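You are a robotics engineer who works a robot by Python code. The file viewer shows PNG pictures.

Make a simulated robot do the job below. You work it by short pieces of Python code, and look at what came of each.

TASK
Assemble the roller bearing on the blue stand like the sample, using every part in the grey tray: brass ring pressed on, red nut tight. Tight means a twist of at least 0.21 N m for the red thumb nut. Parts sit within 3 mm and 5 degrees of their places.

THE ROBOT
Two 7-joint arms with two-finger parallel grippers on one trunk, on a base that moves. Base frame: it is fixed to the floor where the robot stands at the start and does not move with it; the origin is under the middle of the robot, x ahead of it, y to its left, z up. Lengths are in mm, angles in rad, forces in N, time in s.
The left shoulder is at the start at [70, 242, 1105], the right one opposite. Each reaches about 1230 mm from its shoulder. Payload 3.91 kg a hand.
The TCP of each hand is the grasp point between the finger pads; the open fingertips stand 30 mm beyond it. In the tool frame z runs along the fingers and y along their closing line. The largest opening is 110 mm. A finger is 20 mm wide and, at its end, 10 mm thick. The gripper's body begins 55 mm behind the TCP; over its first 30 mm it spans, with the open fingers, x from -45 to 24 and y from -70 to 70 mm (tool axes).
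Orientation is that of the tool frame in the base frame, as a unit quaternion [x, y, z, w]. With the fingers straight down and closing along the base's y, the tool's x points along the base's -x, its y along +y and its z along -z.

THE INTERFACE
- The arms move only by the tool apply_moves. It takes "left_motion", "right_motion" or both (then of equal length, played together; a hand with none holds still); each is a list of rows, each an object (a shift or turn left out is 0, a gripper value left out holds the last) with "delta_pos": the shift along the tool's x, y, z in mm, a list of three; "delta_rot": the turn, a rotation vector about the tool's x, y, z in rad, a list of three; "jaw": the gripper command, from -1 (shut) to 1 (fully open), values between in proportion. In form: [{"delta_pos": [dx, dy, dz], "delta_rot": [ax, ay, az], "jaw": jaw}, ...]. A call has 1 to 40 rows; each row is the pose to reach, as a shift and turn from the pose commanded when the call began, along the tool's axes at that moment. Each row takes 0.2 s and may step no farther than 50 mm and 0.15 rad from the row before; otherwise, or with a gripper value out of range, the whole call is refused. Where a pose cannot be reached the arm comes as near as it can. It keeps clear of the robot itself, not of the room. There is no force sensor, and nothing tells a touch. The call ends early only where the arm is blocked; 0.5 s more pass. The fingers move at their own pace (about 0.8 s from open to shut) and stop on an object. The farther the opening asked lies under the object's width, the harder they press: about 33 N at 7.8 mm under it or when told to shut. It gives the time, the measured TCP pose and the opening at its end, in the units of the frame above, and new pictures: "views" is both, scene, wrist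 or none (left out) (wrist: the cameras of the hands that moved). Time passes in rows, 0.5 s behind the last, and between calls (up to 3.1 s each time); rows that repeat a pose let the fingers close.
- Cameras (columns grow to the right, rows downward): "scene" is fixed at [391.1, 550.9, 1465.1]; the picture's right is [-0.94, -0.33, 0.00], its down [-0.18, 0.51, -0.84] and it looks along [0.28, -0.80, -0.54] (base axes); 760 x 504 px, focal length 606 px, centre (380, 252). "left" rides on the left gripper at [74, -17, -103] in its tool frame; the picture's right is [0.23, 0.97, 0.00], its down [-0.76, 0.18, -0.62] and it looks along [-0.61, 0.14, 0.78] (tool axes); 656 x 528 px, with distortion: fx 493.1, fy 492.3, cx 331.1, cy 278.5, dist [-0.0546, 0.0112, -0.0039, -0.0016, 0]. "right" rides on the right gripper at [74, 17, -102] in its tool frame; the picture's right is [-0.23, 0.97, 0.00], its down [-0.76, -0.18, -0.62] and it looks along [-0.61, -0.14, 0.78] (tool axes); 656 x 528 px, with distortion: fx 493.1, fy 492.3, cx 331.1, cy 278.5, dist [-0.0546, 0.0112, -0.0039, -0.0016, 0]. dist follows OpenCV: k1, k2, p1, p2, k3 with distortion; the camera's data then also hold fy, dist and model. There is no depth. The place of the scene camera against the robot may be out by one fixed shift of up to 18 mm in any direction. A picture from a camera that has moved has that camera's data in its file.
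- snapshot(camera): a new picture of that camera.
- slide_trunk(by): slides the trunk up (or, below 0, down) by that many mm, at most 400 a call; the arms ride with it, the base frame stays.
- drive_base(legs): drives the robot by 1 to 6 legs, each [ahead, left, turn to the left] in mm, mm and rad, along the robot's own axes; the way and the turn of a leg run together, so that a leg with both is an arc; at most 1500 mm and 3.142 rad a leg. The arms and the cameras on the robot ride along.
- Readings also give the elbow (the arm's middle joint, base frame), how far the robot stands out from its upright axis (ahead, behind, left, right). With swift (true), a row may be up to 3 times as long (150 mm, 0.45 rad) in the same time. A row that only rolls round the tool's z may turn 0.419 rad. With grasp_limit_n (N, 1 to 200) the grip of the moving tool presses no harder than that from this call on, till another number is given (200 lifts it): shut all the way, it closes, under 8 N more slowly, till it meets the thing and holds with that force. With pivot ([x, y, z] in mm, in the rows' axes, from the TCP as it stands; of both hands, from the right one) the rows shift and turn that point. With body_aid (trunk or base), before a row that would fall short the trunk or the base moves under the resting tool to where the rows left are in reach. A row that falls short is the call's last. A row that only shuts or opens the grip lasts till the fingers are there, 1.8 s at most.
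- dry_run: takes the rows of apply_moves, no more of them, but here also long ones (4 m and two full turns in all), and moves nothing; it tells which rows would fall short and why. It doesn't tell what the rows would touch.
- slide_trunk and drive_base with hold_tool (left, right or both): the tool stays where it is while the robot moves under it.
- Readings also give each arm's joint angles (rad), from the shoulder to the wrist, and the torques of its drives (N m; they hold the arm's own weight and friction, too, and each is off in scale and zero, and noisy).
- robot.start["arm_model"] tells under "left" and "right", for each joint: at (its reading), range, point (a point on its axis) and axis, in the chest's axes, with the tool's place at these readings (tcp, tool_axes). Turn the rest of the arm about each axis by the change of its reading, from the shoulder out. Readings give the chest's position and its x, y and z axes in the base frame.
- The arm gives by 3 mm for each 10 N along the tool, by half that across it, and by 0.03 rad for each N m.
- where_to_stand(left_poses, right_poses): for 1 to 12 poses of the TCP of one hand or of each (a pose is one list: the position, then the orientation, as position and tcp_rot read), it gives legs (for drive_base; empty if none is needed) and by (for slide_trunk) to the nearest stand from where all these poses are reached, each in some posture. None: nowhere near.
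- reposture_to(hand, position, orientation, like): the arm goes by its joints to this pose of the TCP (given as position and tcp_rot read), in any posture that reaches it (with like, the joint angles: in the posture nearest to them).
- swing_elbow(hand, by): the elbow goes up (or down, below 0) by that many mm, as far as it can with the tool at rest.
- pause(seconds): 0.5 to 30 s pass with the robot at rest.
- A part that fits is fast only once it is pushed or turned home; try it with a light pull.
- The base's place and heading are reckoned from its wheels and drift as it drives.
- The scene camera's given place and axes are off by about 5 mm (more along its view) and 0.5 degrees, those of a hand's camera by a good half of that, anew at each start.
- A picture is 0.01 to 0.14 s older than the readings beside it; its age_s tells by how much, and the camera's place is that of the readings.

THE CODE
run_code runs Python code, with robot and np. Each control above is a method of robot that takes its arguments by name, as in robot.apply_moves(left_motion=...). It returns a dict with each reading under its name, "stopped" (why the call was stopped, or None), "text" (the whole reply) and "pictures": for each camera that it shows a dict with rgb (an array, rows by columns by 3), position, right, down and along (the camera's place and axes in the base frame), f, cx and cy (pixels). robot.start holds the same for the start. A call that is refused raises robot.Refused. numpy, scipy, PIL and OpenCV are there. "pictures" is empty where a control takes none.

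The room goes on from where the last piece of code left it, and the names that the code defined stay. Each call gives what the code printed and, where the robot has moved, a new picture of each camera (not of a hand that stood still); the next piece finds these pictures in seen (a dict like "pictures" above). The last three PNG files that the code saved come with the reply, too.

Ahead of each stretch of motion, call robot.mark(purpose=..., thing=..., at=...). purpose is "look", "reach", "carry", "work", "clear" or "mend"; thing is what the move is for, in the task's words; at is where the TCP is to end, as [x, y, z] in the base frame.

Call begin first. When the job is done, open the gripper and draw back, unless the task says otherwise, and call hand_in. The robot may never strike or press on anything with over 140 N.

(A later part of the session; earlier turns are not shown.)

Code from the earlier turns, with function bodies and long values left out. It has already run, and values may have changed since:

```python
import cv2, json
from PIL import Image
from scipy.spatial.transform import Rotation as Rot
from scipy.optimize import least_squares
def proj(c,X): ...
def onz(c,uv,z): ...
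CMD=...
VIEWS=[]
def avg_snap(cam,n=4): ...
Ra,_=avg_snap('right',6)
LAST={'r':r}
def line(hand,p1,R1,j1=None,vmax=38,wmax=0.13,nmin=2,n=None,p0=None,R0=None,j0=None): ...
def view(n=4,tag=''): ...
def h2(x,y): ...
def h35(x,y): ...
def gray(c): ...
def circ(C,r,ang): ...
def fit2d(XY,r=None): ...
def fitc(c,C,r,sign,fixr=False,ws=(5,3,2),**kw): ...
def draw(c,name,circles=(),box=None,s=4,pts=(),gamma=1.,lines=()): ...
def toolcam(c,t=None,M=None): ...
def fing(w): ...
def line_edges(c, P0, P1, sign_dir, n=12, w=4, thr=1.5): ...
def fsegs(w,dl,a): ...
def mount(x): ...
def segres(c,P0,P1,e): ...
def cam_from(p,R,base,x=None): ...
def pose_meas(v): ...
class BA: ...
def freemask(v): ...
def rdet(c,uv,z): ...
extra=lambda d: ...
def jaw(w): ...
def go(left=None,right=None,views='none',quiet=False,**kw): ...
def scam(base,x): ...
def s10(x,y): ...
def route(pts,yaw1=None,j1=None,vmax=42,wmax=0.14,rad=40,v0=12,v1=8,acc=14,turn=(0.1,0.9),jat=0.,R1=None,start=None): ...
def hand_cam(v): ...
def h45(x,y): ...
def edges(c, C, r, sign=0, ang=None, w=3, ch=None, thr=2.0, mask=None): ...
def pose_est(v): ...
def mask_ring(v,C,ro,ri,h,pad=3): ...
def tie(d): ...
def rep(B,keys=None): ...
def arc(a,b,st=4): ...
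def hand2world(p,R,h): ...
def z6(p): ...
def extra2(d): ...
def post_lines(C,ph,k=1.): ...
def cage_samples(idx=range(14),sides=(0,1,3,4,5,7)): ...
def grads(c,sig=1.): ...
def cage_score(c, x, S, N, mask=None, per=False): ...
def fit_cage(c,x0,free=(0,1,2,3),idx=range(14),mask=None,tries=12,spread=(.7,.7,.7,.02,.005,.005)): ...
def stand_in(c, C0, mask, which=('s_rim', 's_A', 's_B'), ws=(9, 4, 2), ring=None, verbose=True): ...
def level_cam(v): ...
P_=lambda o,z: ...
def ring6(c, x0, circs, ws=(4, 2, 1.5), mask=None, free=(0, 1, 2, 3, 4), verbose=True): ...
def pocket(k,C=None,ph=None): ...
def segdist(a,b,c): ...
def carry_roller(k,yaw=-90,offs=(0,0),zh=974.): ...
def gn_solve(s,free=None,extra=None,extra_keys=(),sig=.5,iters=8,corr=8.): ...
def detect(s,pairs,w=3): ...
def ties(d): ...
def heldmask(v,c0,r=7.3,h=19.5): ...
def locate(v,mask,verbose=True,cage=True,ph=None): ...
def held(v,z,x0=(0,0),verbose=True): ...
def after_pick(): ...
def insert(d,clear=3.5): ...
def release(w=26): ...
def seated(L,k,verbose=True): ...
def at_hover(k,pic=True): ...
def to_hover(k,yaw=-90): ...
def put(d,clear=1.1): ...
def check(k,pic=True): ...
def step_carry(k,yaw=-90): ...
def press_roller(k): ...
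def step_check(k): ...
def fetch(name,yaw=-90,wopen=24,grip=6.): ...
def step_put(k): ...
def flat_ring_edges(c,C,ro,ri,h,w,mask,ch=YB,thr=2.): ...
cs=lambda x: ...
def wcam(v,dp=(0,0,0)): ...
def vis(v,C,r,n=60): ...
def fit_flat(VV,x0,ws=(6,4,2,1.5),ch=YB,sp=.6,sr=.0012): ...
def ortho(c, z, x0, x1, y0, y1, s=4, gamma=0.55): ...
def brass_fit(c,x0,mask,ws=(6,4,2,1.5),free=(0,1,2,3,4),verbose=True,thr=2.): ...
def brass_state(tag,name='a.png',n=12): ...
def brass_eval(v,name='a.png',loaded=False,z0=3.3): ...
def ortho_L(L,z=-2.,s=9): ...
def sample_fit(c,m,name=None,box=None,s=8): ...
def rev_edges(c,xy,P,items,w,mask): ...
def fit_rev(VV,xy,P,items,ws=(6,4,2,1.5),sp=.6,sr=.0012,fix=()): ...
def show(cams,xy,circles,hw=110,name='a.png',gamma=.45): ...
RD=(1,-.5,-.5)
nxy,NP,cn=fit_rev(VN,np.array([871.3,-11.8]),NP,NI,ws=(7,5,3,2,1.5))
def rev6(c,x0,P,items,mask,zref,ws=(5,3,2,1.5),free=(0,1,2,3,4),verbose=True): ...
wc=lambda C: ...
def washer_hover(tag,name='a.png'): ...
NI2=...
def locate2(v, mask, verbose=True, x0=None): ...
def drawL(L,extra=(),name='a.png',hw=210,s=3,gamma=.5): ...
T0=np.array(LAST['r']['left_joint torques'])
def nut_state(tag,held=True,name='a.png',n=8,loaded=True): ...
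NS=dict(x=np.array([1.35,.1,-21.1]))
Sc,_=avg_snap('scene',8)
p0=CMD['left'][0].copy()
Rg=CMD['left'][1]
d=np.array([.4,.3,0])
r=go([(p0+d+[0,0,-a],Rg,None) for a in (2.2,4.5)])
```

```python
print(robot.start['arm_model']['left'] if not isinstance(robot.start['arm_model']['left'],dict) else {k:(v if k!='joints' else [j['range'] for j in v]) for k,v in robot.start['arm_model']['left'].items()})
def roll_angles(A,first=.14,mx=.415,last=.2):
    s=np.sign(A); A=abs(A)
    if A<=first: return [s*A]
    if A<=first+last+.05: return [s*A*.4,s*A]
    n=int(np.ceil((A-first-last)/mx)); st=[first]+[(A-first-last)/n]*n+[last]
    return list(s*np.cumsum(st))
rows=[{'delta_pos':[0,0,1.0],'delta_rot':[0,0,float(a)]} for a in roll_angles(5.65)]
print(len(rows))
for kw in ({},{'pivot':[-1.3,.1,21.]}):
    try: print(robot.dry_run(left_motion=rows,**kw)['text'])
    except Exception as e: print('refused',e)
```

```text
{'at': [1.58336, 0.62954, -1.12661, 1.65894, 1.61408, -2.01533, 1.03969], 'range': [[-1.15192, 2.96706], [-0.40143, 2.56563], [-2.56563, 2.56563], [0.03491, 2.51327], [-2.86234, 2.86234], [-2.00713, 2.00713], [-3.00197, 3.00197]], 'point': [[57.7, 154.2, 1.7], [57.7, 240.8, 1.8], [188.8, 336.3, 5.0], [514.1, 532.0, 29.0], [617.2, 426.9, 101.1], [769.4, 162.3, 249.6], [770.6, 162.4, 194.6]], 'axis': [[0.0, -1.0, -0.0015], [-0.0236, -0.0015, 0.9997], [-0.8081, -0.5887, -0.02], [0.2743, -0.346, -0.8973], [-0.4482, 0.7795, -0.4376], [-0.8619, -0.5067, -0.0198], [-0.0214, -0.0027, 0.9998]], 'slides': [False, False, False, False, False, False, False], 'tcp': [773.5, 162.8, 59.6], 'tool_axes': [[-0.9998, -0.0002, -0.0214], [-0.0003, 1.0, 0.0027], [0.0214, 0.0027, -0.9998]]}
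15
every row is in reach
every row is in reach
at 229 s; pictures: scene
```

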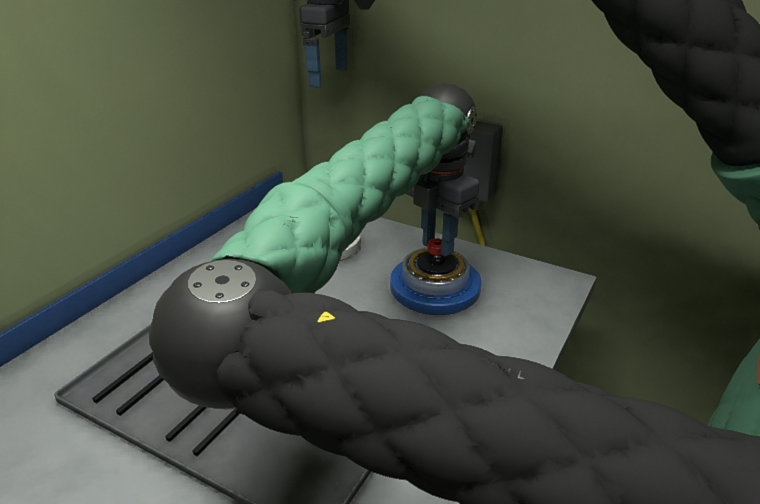

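```python
def roll(A,dw=(0,0,0),piv=None,j=None,pre=None,post=None,angs=None,**kw):
    # A>0: clockwise from above. dw: shift in base axes, made in the first row
    p0,R0_,j0=CMD['left']; dp=[float(x) for x in R0_.inv().apply(np.array(dw,float))]
    rows=list(pre or [])+[{'delta_pos':dp,'delta_rot':[0,0,float(a)]} for a in (angs if angs is not None else roll_angles(A))]
    if j is not None: rows[0]['jaw']=float(j)
    if post is not None: rows.append({**rows[-1],'jaw':float(post)})
    if piv is not None: kw['pivot']=[float(x) for x in piv]
    r=robot.apply_moves(left_motion=rows,**kw)
    R1=R0_*Rot.from_rotvec([0,0,A]); pv=np.zeros(3) if piv is None else np.array(piv,float)
    js=[x['jaw'] for x in rows if 'jaw' in x]
    CMD['left']=[p0+R0_.apply(pv)+np.array(dw,float)-R1.apply(pv),R1,js[-1] if js else j0]; LAST['r']=r
    extra=[k for k in r if k not in robot.start and 'joints allow' not in k]
    if r['stopped'] or extra: print('!!',r['text'])
    Rm=Rot.from_quat(r['left_tcp_rot'])
    print('t',r['time'],'pos',r['left_position'],'err',(np.array(r['left_position'])-CMD['left'][0]).round(2),'rot err mrad',((Rm*R1.inv()).as_rotvec()*1000).round(1),'w',r['left_width'],'\n  q',r['left_joint angles'],'tq',r['left_joint torques'])
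    return r
robot.mark(purpose='work',thing='red nut',at=[571.4,-273.0,986.5])
try: r=roll(5.65,(0,0,-1.0),piv=[-1.3,.1,21.],grasp_limit_n=16)
except robot.Refused as e: print('refused',e)
```

```text
t 232.2 pos [571.1, -273.3, 986.6] err [-1.15  0.41  0.6 ] rot err mrad [ 1.3  1.5 -1.6] w 30.5 
  q [1.576, 0.03, -1.435, 1.778, 1.595, -1.705, -2.817] tq [44.42, -0.25, 16.6, 1.61, -0.01, 0.42, 0.03]
at 232 s; pictures: scene, left
```

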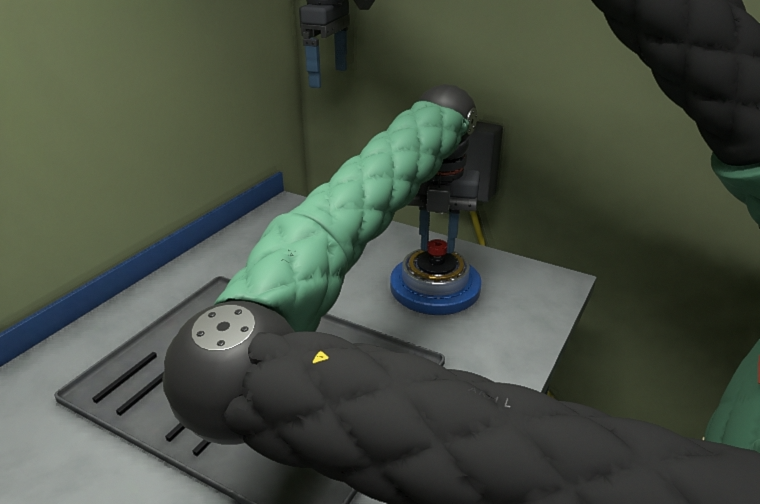

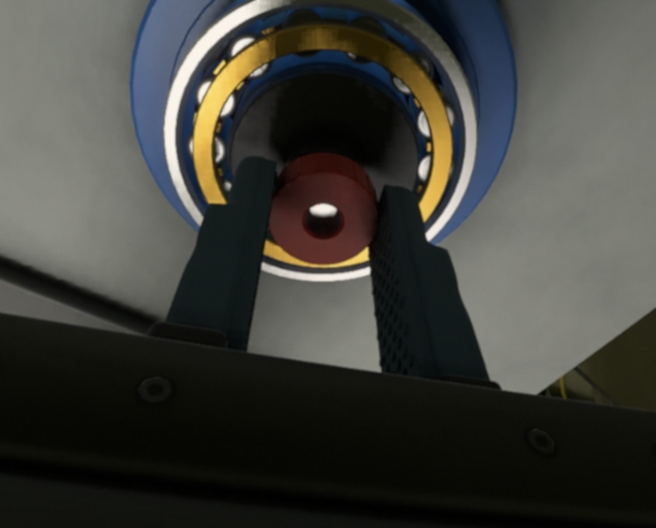

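```python
NI3=[('ro','zt',-1,'far',dict(ch=RD,thr=2))]
def nut_state(tag,name='a.png',n=8):
    v=view(n,tag); v['cmd0']=v['cmd']; v['cmd']=(v['p'].copy(),v['cmd'][1])
    h=hand_cam(v); m0=freemask(v).copy()
    mask_ring(v,NS['x'],17,0,10.5,pad=4); L=locate2(v,v['mask'],verbose=False); l=L['l']; S=L['stand']
    # nut on the stud's axis: only its height is free
    z=NS['top']; az=np.degrees(np.arctan2(*(S[:2]-l['position'][:2])[::-1]))
    for w in (7,4,2,1.5):
        C=S+[0,0,z]; e1,_=edges(l,C,16.22,-1,ang=arc(az-75,az+75,4),w=w,ch=RD,thr=2,mask=m0); e2,_=edges(l,C-[0,0,10],16.22,-1,ang=arc(az+120,az+240,4),w=w,ch=RD,thr=1.5,mask=m0)
        f=lambda y:np.concatenate([np.linalg.norm(onz(l,e,S[2]+y[0]-dz)[:,:2]-S[:2],axis=1)-16.22 for e,dz in ((e1,0),(e2,10)) if len(e)])
        z=least_squares(f,[z],loss='cauchy',f_scale=.15).x[0]
    NS['top']=z; t=S+[0,0,z]; NS['x']=L['R'].inv().apply(t)*[-1,1,-1]; L['m0']=m0
    print(' tcp',L['tcp'].round(2),'tcp-cmd',(L['tcp']-CMD['left'][0]).round(2),'nut in hand',NS['x'].round(2),'nut top above rings %.2f'%z,len(e1),len(e2))
    if name:
        q=proj(l,t)[0]; draw(l,name,[(t,16.2,2),(t-[0,0,10],16.2,1),(t,5.3,2),(S+[0,0,31.7],4.2,3)],box=(q[0]-110,q[1]-100,q[0]+110,q[1]+80),s=5,gamma=.5)
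    return L
NS['top']=38.; Ln=nut_state('stroke 1')
```

```text
tcp [ 571.81 -273.04  987.45] tcp-cmd [-0.44  0.68  1.45] nut in hand [  1.12  -0.07 -21.34] nut top above rings 37.82 2 28
at 232 s; pictures: a.png
```

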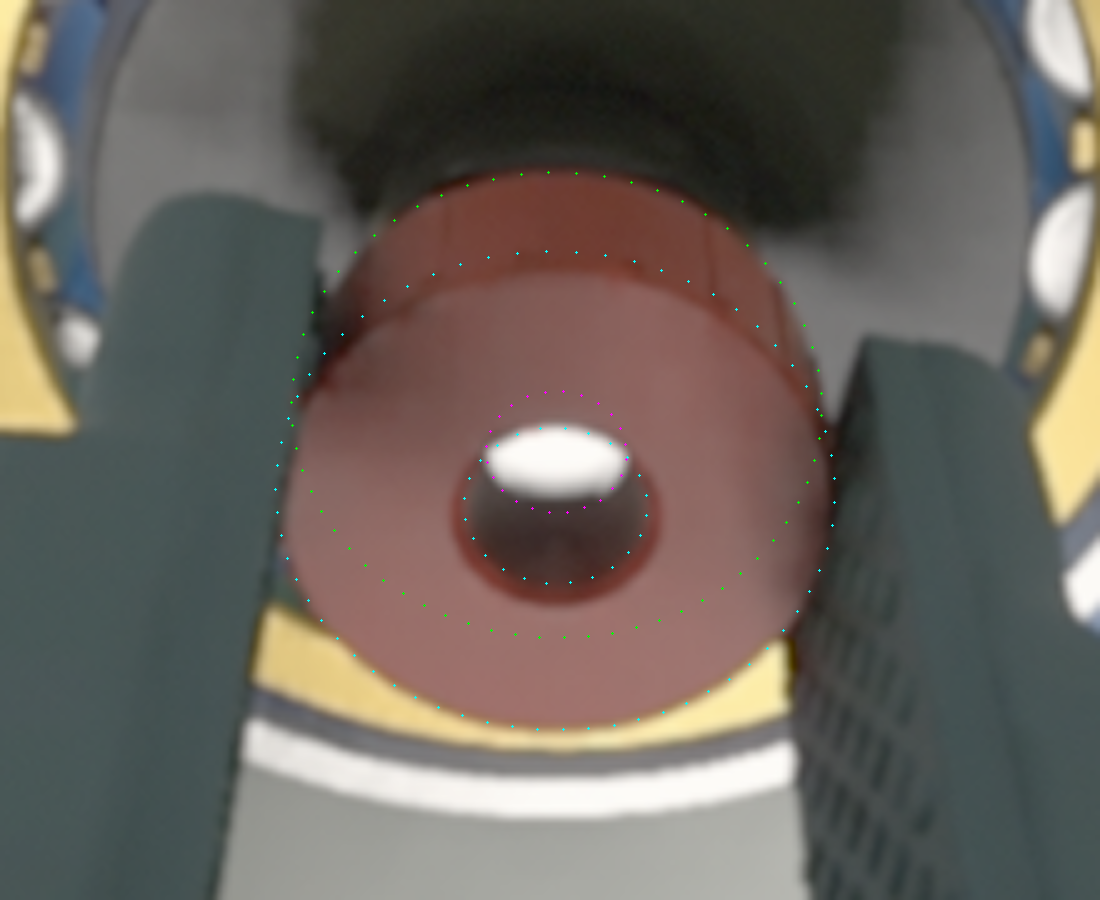

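```python
def cycle(A=5.65,d1=(0,0,-.65),dz2=-.7,B_=None,lim=16):
    p0,R0_,_=CMD['left']; B_=A if B_ is None else B_
    a=[float(x) for x in R0_.inv().apply(np.array(d1,float))]; b=[a[0],a[1],a[2]-dz2]
    rows=[{'jaw':jaw(42)}]+[{'delta_pos':a,'delta_rot':[0,0,float(t)]} for t in roll_angles(-A)]
    rows.append({**rows[-1],'jaw':jaw(24)})
    rows+=[{'delta_pos':b,'delta_rot':[0,0,float(t-A)]} for t in roll_angles(B_)]
    r=robot.apply_moves(left_motion=rows,grasp_limit_n=lim)
    R1=R0_*Rot.from_rotvec([0,0,B_-A]); CMD['left']=[p0+R0_.apply(b),R1,jaw(24)]; LAST['r']=r
    extra=[k for k in r if k not in robot.start and 'joints allow' not in k]
    if r['stopped'] or extra: print('!!',r['text'])
    Rm=Rot.from_quat(r['left_tcp_rot'])
    print('t',r['time'],'pos',r['left_position'],'err',(np.array(r['left_position'])-CMD['left'][0]).round(2),'rot err mrad',((Rm*R1.inv()).as_rotvec()*1000).round(1),'w',r['left_width'],'\n  q',r['left_joint angles'],'tq',r['left_joint torques'])
    return r
robot.mark(purpose='work',thing='red nut',at=[571.7,-272.0,985.])
r=cycle(d1=(0,1.1,-.1),dz2=-.7)
```

```text
t 240.2 pos [571.1, -271.7, 983.6] err [-1.15  0.91 -1.6 ] rot err mrad [ 3.  -2.6 -1.6] w 30.9 
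  q [1.573, 0.033, -1.44, 1.785, 1.587, -1.7, -2.815] tq [46.65, 0.83, 19.49, 2.54, 0.45, -0.26, -0.01]
at 240 s; pictures: scene, left
```

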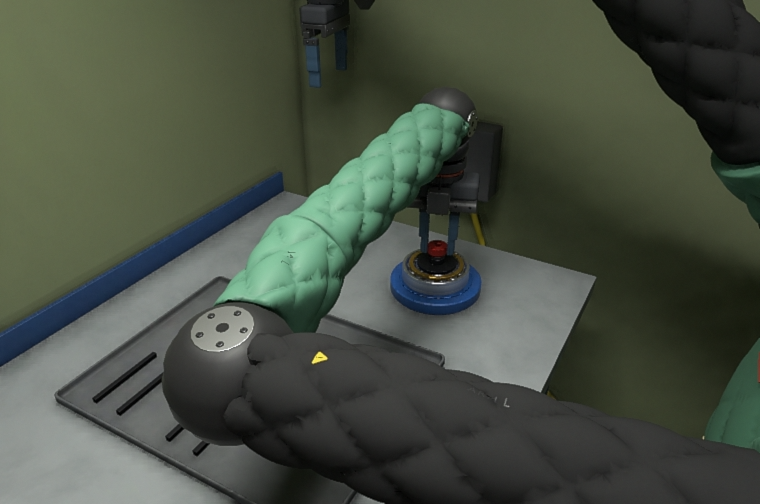

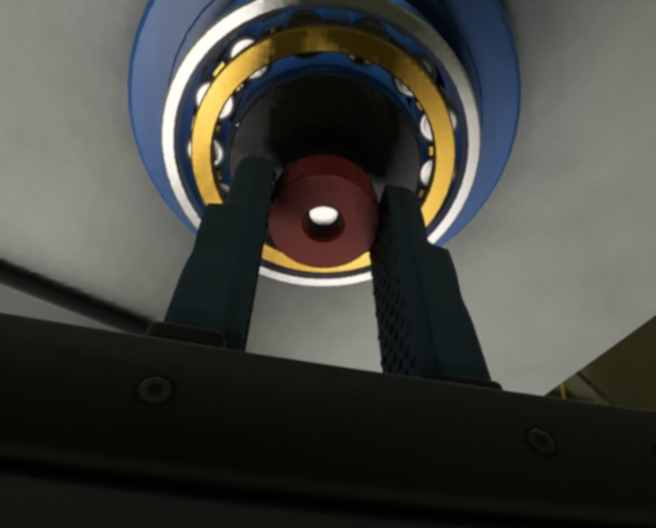

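```python
NS['top']-=1.35; Ln=nut_state('stroke 2')
```

```text
tcp [ 571.7  -272.85  984.09] tcp-cmd [-0.55 -0.23 -1.11] nut in hand [  0.91  -0.08 -19.55] nut top above rings 36.24 5 27
at 240 s; pictures: a.png
```

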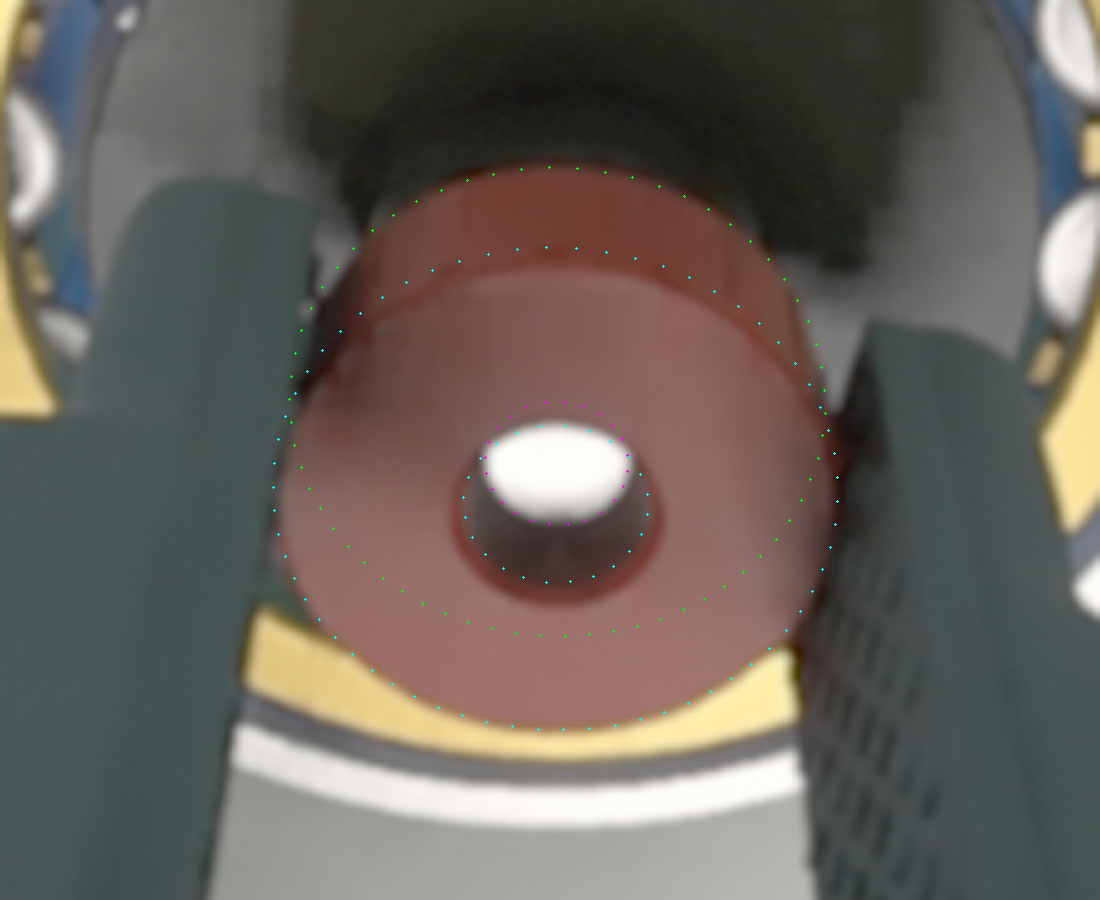

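```python
robot.mark(purpose='work',thing='red nut',at=[571.7,-272.0,983.5])
r=cycle(d1=(0,.2,-.5),dz2=-1.3)
```

```text
t 248.7 pos [571.2, -273.3, 982.5] err [-1.05 -0.89 -0.9 ] rot err mrad [-3.9 -4.5 -1.6] w 31.3 
  q [1.58, 0.035, -1.445, 1.785, 1.592, -1.689, -2.817] tq [47.36, 1.53, 19.55, 2.86, 0.47, -0.31, -0.04]
at 249 s; pictures: scene
```

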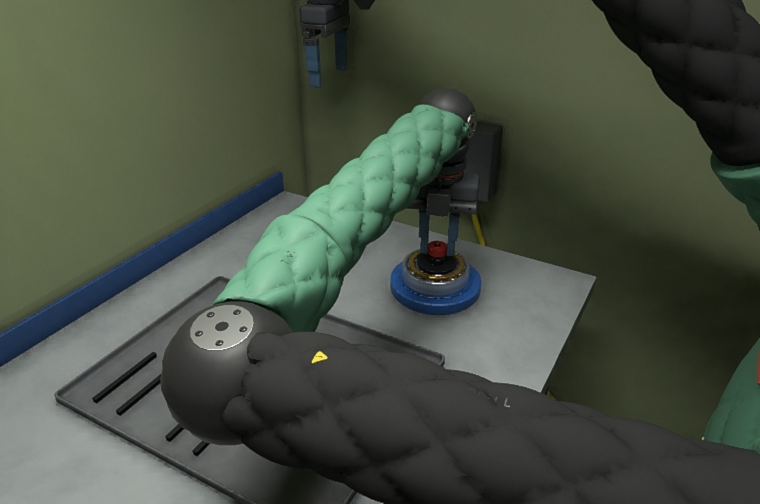

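```python
NS['top']-=1.5; Ln=nut_state('stroke 3')
```

```text
tcp [ 571.64 -272.99  982.5 ] tcp-cmd [-0.61 -0.57 -0.9 ] nut in hand [  1.14  -0.15 -19.15] nut top above rings 35.05 6 28
at 249 s; pictures: a.png
```

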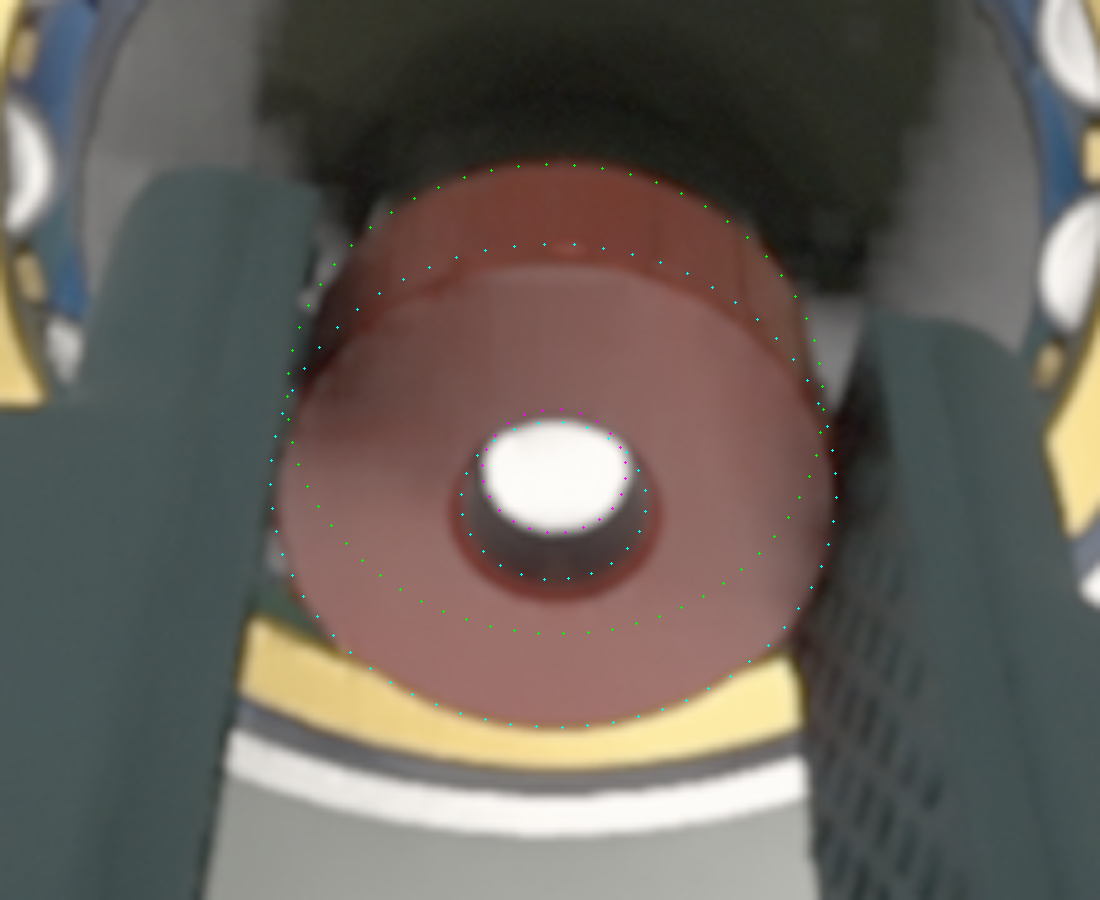

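```python
robot.mark(purpose='work',thing='red nut',at=[571.7,-272.0,982.])
r=cycle(d1=(0,-.4,-.1),dz2=-1.3)
```

```text
t 256.7 pos [571.5, -272.3, 981.7] err [-0.75  0.51 -0.3 ] rot err mrad [ 4.3 -1.1 -0.1] w 30.9 
  q [1.576, 0.033, -1.447, 1.784, 1.59, -1.695, -2.817] tq [47.7, 0.18, 20.12, 1.68, -0.03, 0.34, 0.12]
at 257 s; pictures: scene
```

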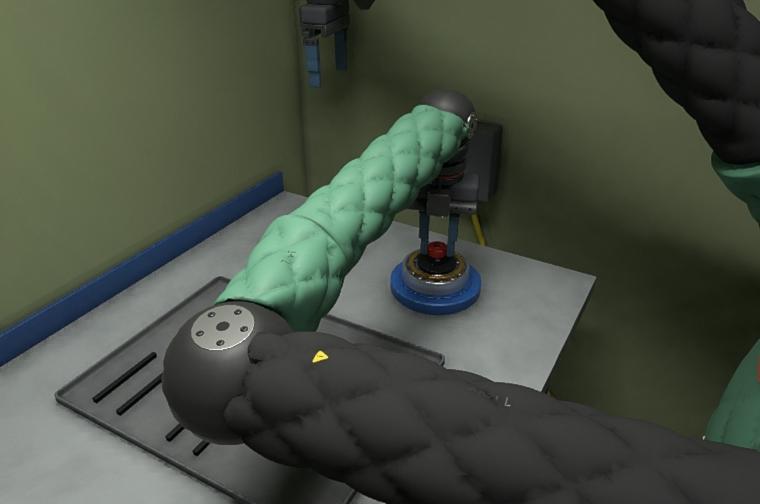

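```python
NS['top']-=1.35; Ln=nut_state('stroke 4')
```

```text
tcp [ 571.7  -272.39  981.63] tcp-cmd [-0.55  0.42 -0.37] nut in hand [  0.42  -0.04 -19.6 ] nut top above rings 33.73 7 28
at 257 s; pictures: a.png
```

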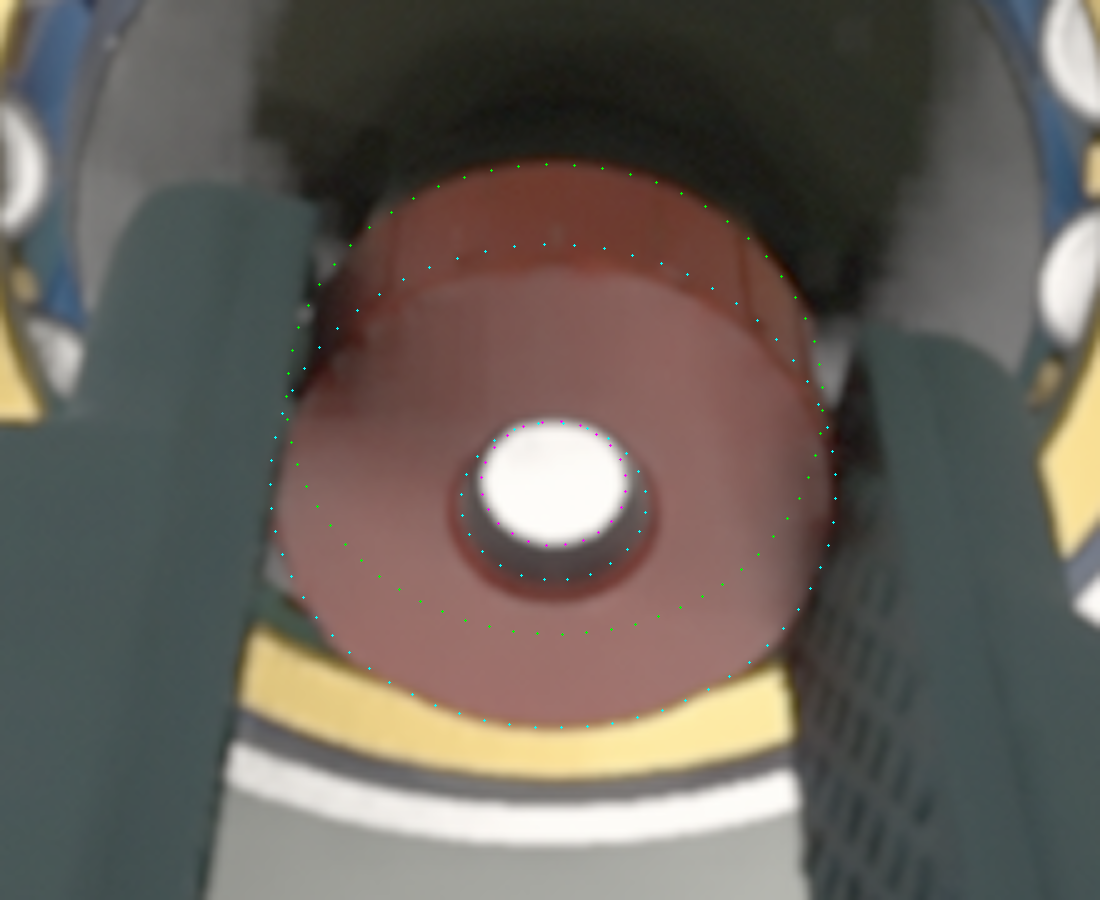

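```python
robot.mark(purpose='work',thing='red nut',at=[571.7,-272.0,980.5])
r=cycle(d1=(0,0,-.2),dz2=-1.1,lim=6)
```

```text
t 264.9 pos [570.5, -271.4, 980.5] err [-1.75  1.41 -0.2 ] rot err mrad [ 4.5 -3.9  1.2] w 31.5 
  q [1.573, 0.033, -1.445, 1.785, 1.587, -1.7, -2.813] tq [47.79, -3.19, 19.64, 3.03, 0.54, 0.78, -0.11]
at 265 s; pictures: scene
```

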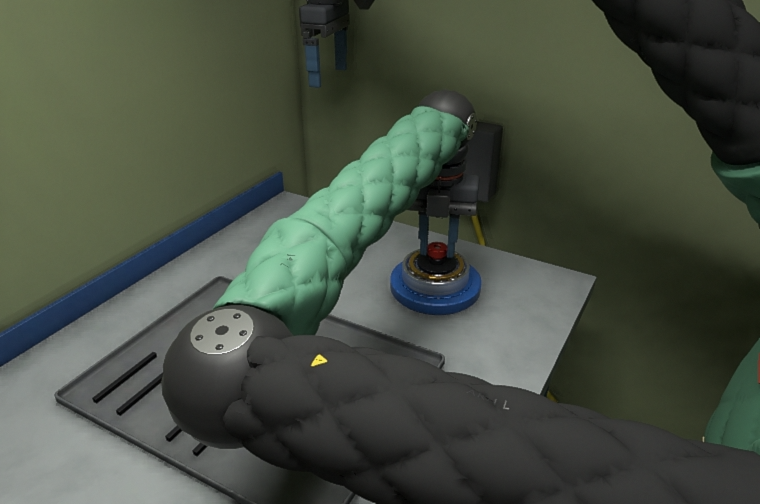

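```python
NS['top']-=1.2; Ln=nut_state('stroke 5')
```

```text
tcp [ 571.07 -271.6   980.34] tcp-cmd [-1.18  1.21 -0.36] nut in hand [ -0.47  -0.49 -19.12] nut top above rings 32.92 10 24
at 265 s; pictures: a.png
```

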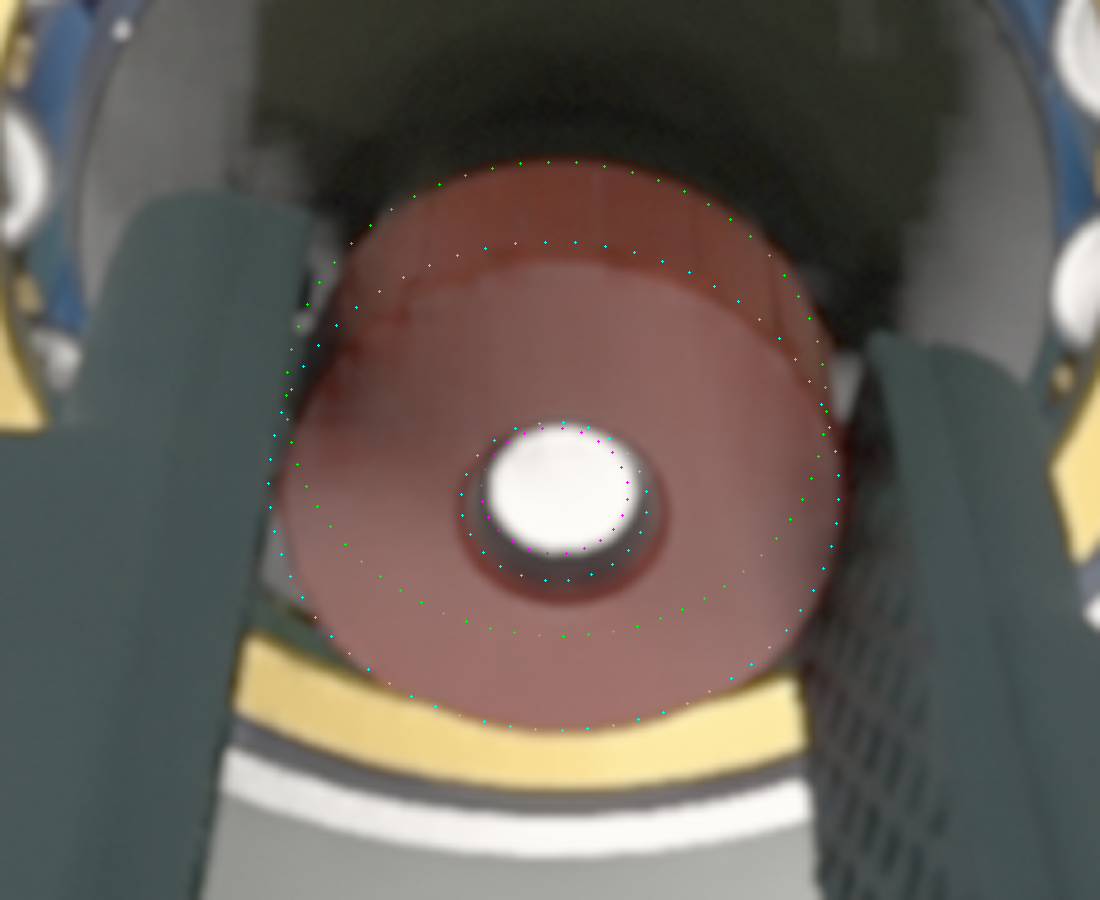

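```python
def stud_depth(c,C,m=None,name=None,s=8,hw=30):
    # C: nut top centre guess
    C=np.array(C,float); az=np.degrees(np.arctan2(*(C[:2]-c['position'][:2])[::-1])); GB=(0,.5,.5)
    for w in (5,3,2,1.5):
        e1,_=edges(c,C,16.22,-1,ang=arc(az-80,az+80,4),w=w,ch=(1,-1,0),thr=1.5,mask=m); e2,_=edges(c,C-[0,0,10],16.22,-1,ang=arc(az+115,az+245,4),w=w,ch=(1,-1,0),thr=1.5,mask=m)
        f=lambda y:np.concatenate([np.linalg.norm(onz(c,e,C[2]-dz)[:,:2]-y,axis=1)-16.22 for e,dz in ((e1,0),(e2,10)) if len(e)])
        C[:2]=least_squares(f,C[:2],loss='cauchy',f_scale=.15).x
    D=C-[0,0,1.5]; r=4.3
    for w in (4,3,2): D,r,n,res=fitc(c,D,r,-1,ws=(w,),ang=arc(0,360,12),ch=GB,thr=3)
    u=(C[:2]-c['position'][:2]); tn=np.linalg.norm(u)/(c['position'][2]-C[2]); u/=np.linalg.norm(u)
    dd=D[:2]-C[:2]; depth=1.5-(dd@u)/tn
    print('stud below nut top %.2f'%depth,'across %.2f'%(dd@[-u[1],u[0]]),'r %.2f'%r,len(e1),len(e2),n)
    if name:
        q=proj(c,C)[0]; draw(c,name,[(C,16.22),(C-[0,0,10],16.22),(D,r),(C,6.2)],box=(q[0]-hw,q[1]-hw,q[0]+hw,q[1]+hw),s=s,gamma=.7)
    return C,depth
Cg=onz(Ra,np.array([[417+661/5,0+466/5]]),961.)[0]; print(Cg)
stud_depth(Ra,Cg,None,'a.png',s=14,hw=36)
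for v in VIEWS[-3:]:
    v.pop('mask',None); m0=freemask(v).copy(); c=wcam(v); C=onz(c,np.array([[324.,219.]]),962.)[0]
    stud_depth(c,C,m0,'b.png' if v is VIEWS[-1] else None,s=6,hw=85)
```

```text
[ 814.53 -339.87  961.  ]
stud below nut top 2.26 across -0.02 r 4.00 40 32 30
stud below nut top 2.83 across -0.12 r 3.88 17 30 30
stud below nut top 2.04 across -0.04 r 4.08 23 30 30
stud below nut top 1.64 across 0.09 r 4.10 23 31 30
at 265 s; pictures: a.png, b.png
```

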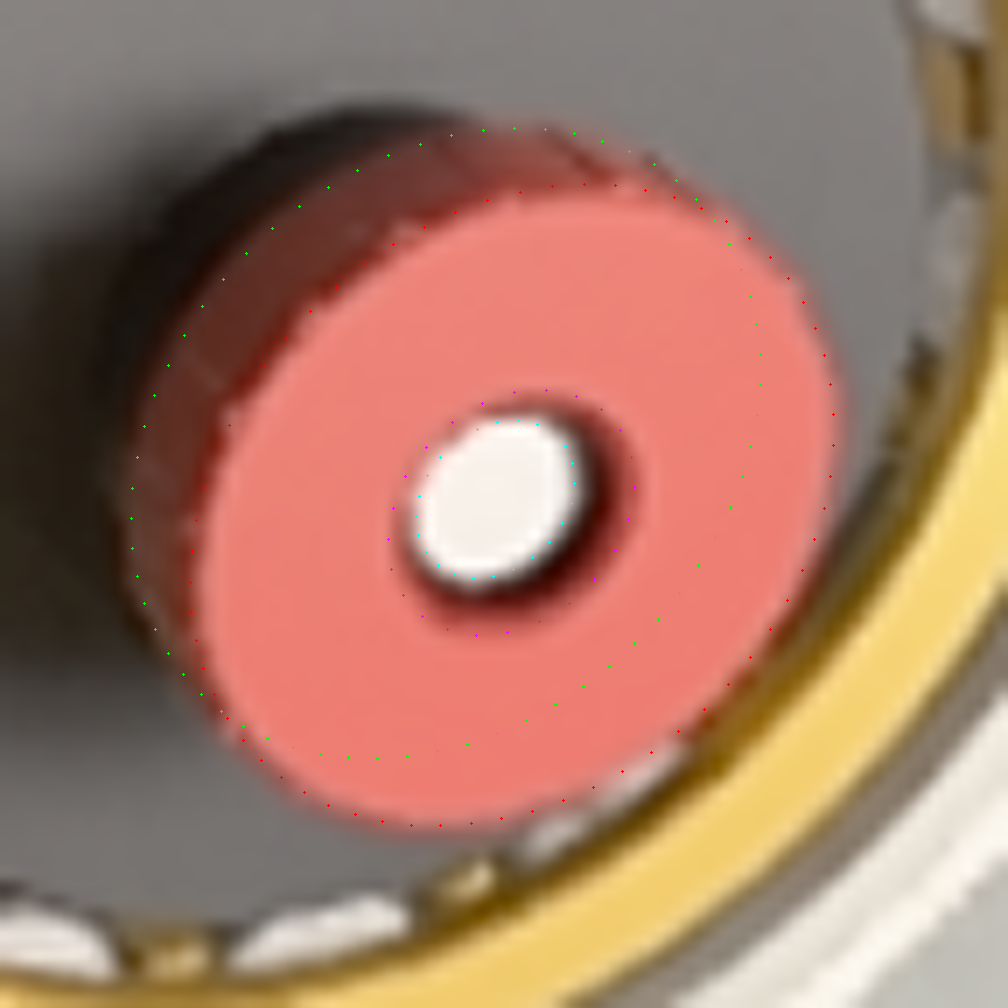

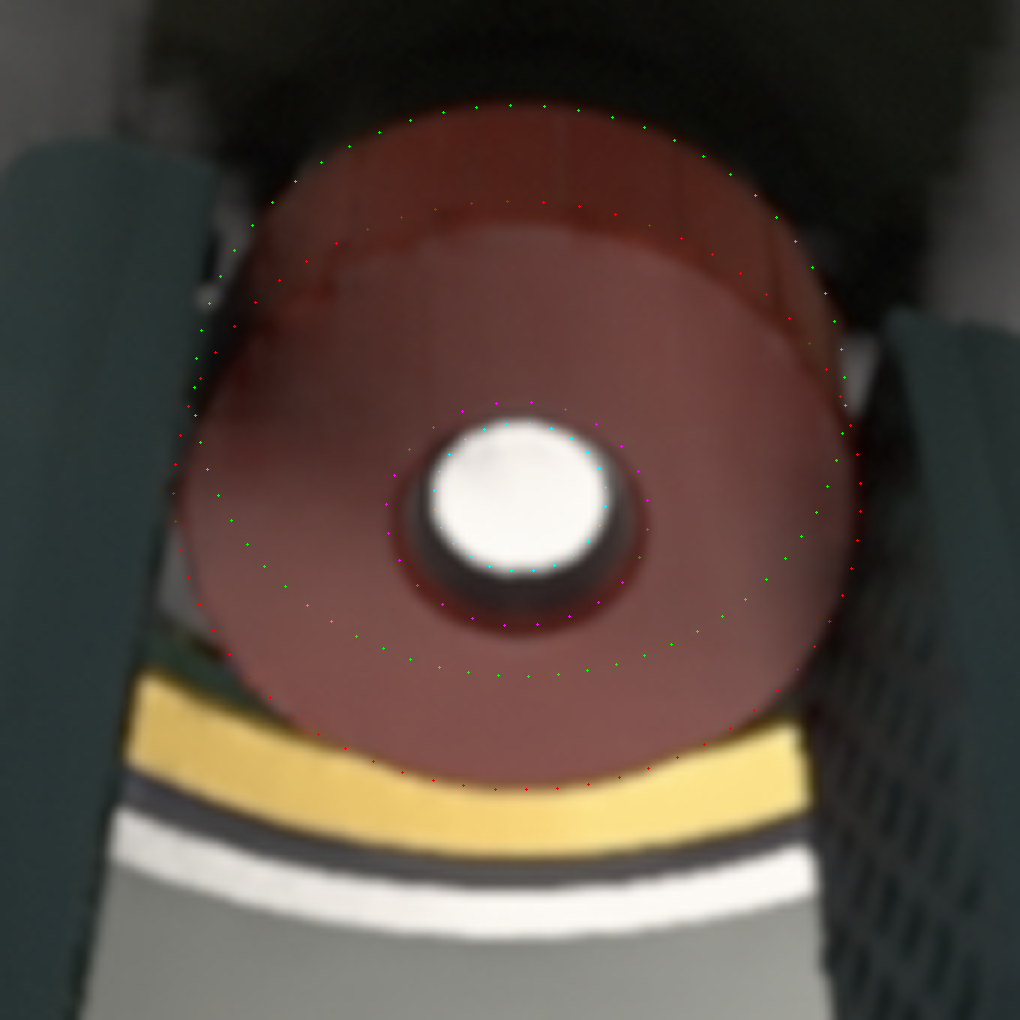

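```python
robot.mark(purpose='work',thing='red nut',at=[571.7,-272.0,980.5])
r=roll(-2.2,(0,0,0),pre=[{'jaw':jaw(42)}],post=jaw(24),grasp_limit_n=16)
```

```text
t 268.2 pos [571.7, -271.7, 980.2] err [-0.55  1.11 -0.5 ] rot err mrad [1.9 0.8 4. ] w 30.5 
  q [1.592, 0.035, -1.468, 1.782, 1.606, -1.672, -0.614] tq [46.49, -1.35, 18.51, 1.72, 0.15, 0.27, 0.0]
at 268 s; pictures: scene, left
```

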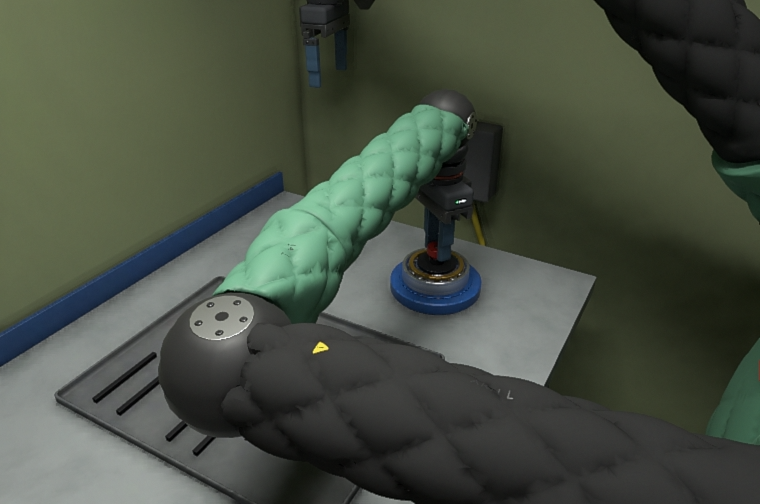

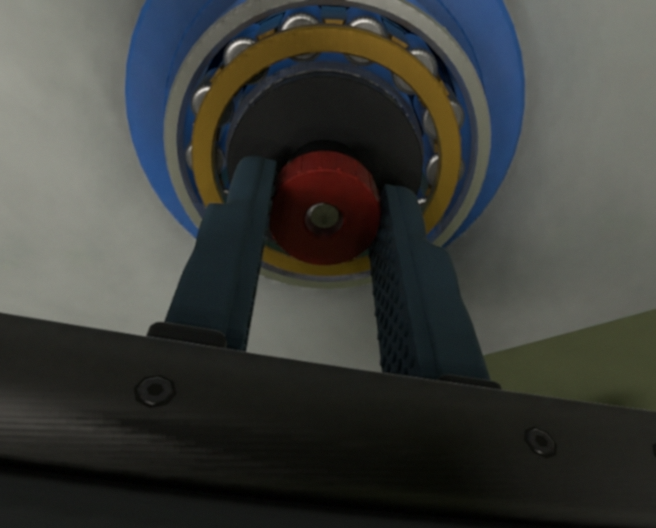

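```python
La_=nut_state('before tighten',name=None,n=12)
r=roll(.45,angs=[.08,.2,.33,.45])
```

```text
tcp [ 571.59 -272.06  981.01] tcp-cmd [-0.66  0.75  0.31] nut in hand [ -0.16   0.02 -19.71] nut top above rings 33.01 9 28
t 269.4 pos [571.2, -271.9, 980.2] err [-1.05  0.91 -0.5 ] rot err mrad [-2.  -0.3  5.6] w 30.9 
  q [1.581, 0.037, -1.459, 1.787, 1.595, -1.677, -1.063] tq [46.39, 0.24, 18.53, 2.44, 0.45, -0.28, 0.04]
at 269 s; pictures: scene, left
```

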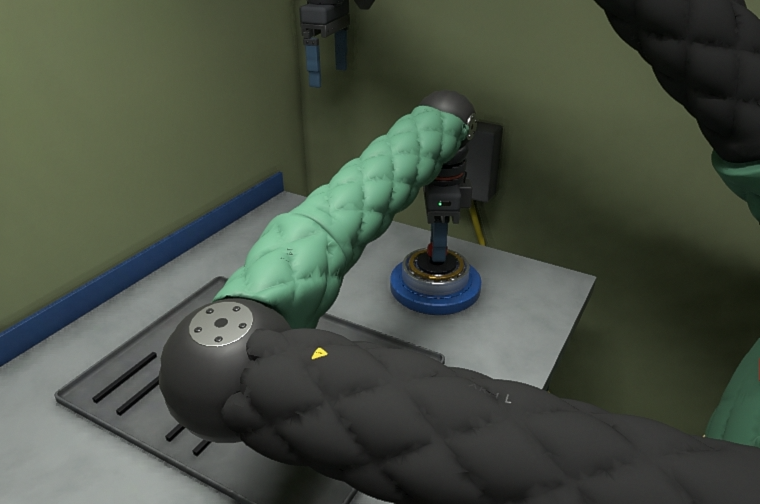

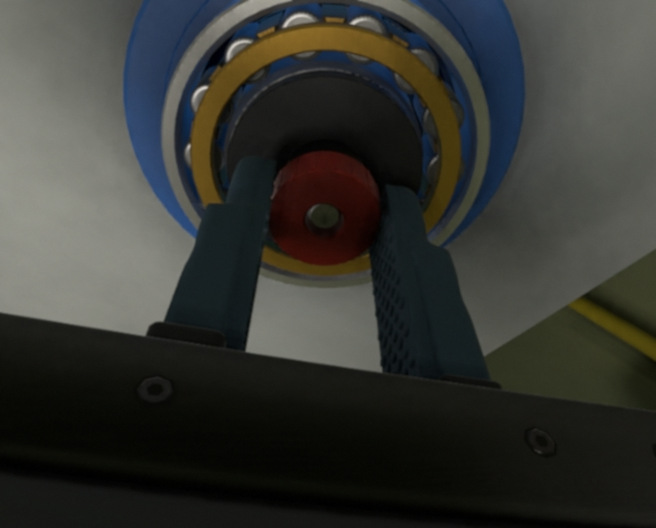

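```python
Lb_=nut_state('tighten 1',name=None,n=12)
def unwrap_nut(L,z=5,a0=-70,a1=70,world=False):
    l=L['l']; S=L['stand']; C=S+[0,0,33.]; az=np.degrees(np.arctan2(*(l['position'][:2]-C[:2])[::-1]))
    A=np.radians(az+np.arange(a0,a1,.125)); Z=np.arange(2,-11,-.05)
    P=np.stack([np.tile(C[0]+16.2*np.cos(A),(len(Z),1)),np.tile(C[1]+16.2*np.sin(A),(len(Z),1)),np.tile((C[2]+Z)[:,None],(1,len(A)))],-1)
    q=proj(l,P.reshape(-1,3)).reshape(len(Z),len(A),2).astype(np.float32)
    im=cv2.remap(l['img'].astype(np.float32),q[...,0],q[...,1],cv2.INTER_CUBIC); print('camera azimuth',round(az,1))
    return np.clip(255*(np.clip(im,0,255)/140)**.7,0,255).astype(np.uint8)
Image.fromarray(np.vstack([unwrap_nut(La_),unwrap_nut(Lb_)])).save('a.png')
Image.fromarray(np.hstack([draw(L['l'],None,[],box=(240,130,410,290),s=4.5,gamma=.5) for L in (La_,Lb_)])).save('b.png')
```

```text
tcp [ 571.23 -272.14  980.49] tcp-cmd [-1.02  0.67 -0.21] nut in hand [ -0.51  -0.1  -18.85] nut top above rings 33.33 23 28
camera azimuth 56.3
camera azimuth 30.9
at 269 s; pictures: a.png, b.png
```

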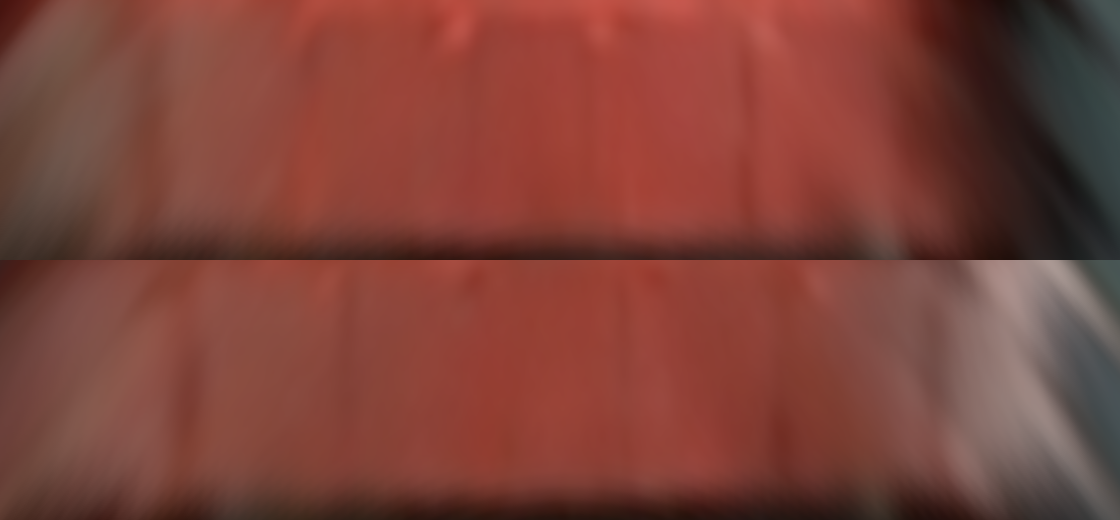

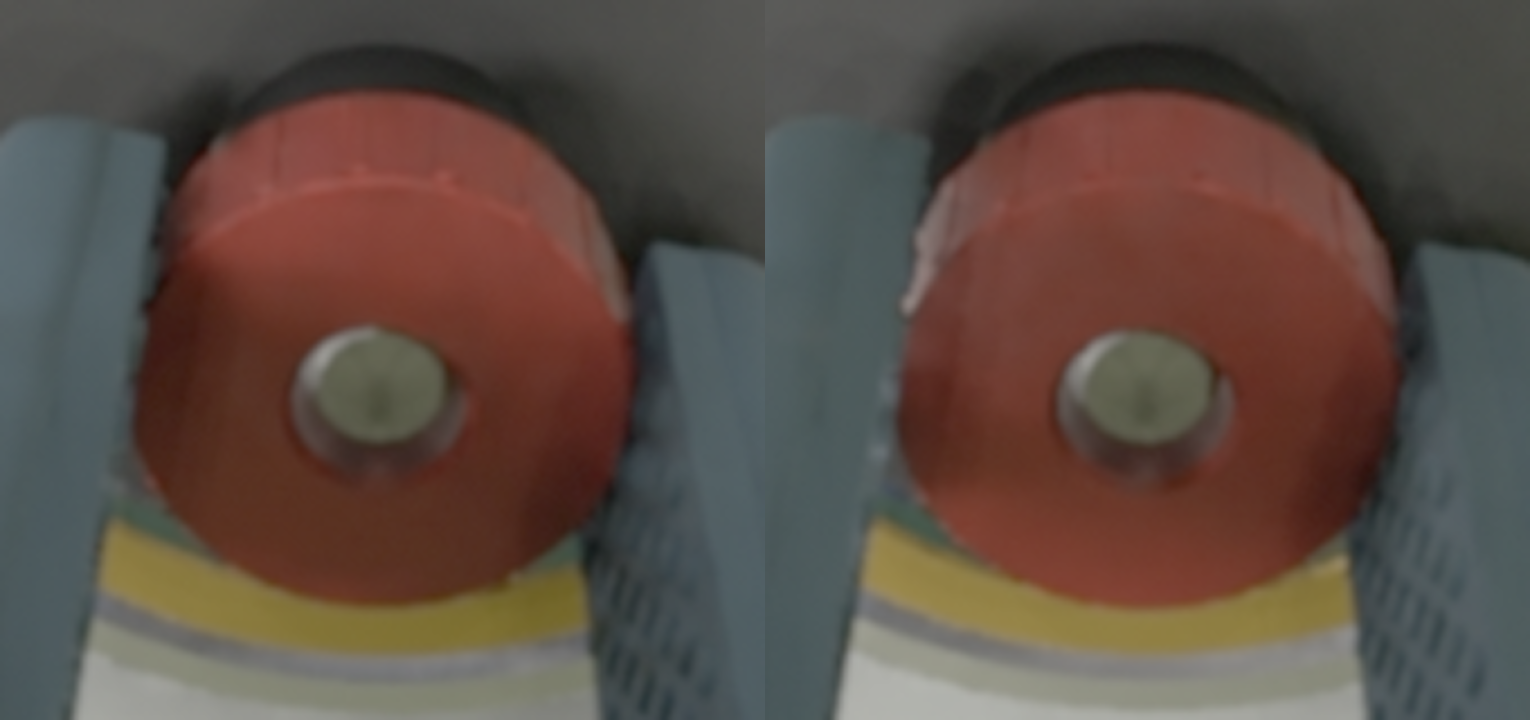

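```python
r=roll(.015,angs=[.015],pre=[{'jaw':jaw(22)}],grasp_limit_n=200)
```

```text
t 270.3 pos [571.1, -271.9, 980.2] err [-1.15  0.91 -0.5 ] rot err mrad [-2.  -0.3  8.8] w 29.9 
  q [1.581, 0.037, -1.459, 1.787, 1.593, -1.677, -1.072] tq [46.42, -0.72, 18.57, 1.61, 0.2, -0.01, -0.27]
at 270 s; pictures: scene
```

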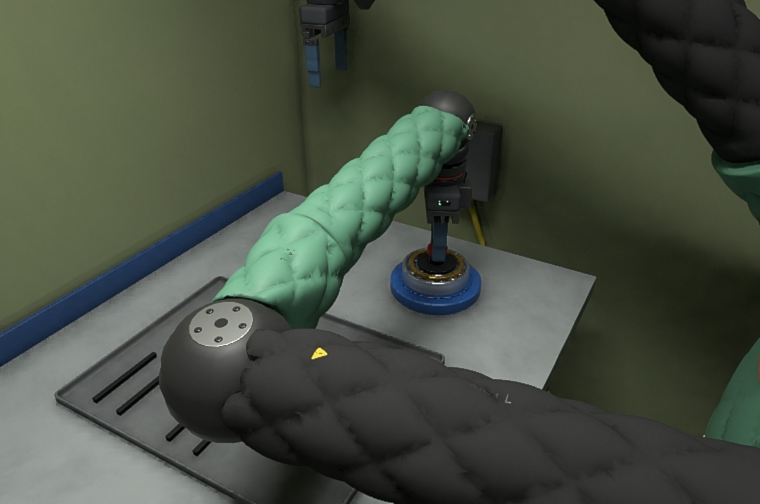

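```python
r=roll(.012,angs=[.012])
```

```text
t 270.6 pos [571.2, -271.9, 980.2] err [-1.05  0.91 -0.5 ] rot err mrad [-0.3  2.  14.5] w 29.9 
  q [1.58, 0.037, -1.457, 1.785, 1.595, -1.677, -1.08] tq [46.4, 0.84, 19.08, 0.47, -0.27, 0.0, -0.27]
at 271 s; pictures: scene
```

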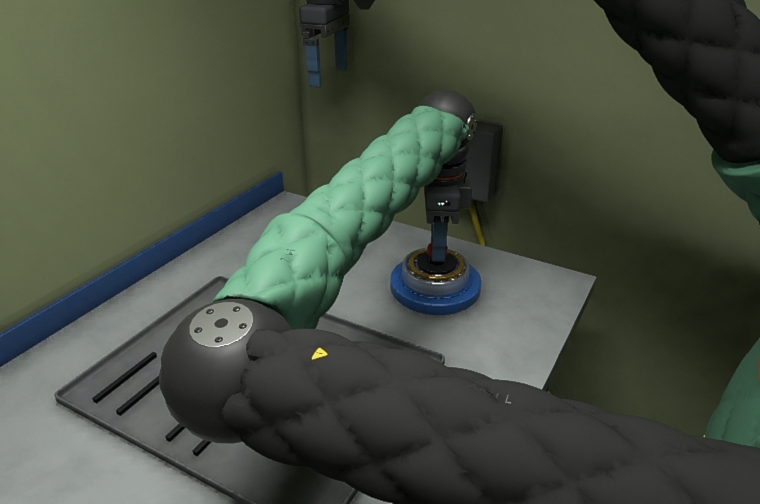

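```python
Vt0=view(12,'tighten 2')
r=roll(.02,angs=[.01,.02])
```

```text
t 271.1 pos [571.3, -271.9, 980.2] err [-0.95  0.91 -0.5 ] rot err mrad [-0.6  4.  14.5] w 29.9 
  q [1.58, 0.037, -1.457, 1.784, 1.595, -1.679, -1.1] tq [46.9, -0.82, 18.49, 0.98, -0.05, 0.26, -0.31]
at 271 s; pictures: scene
```

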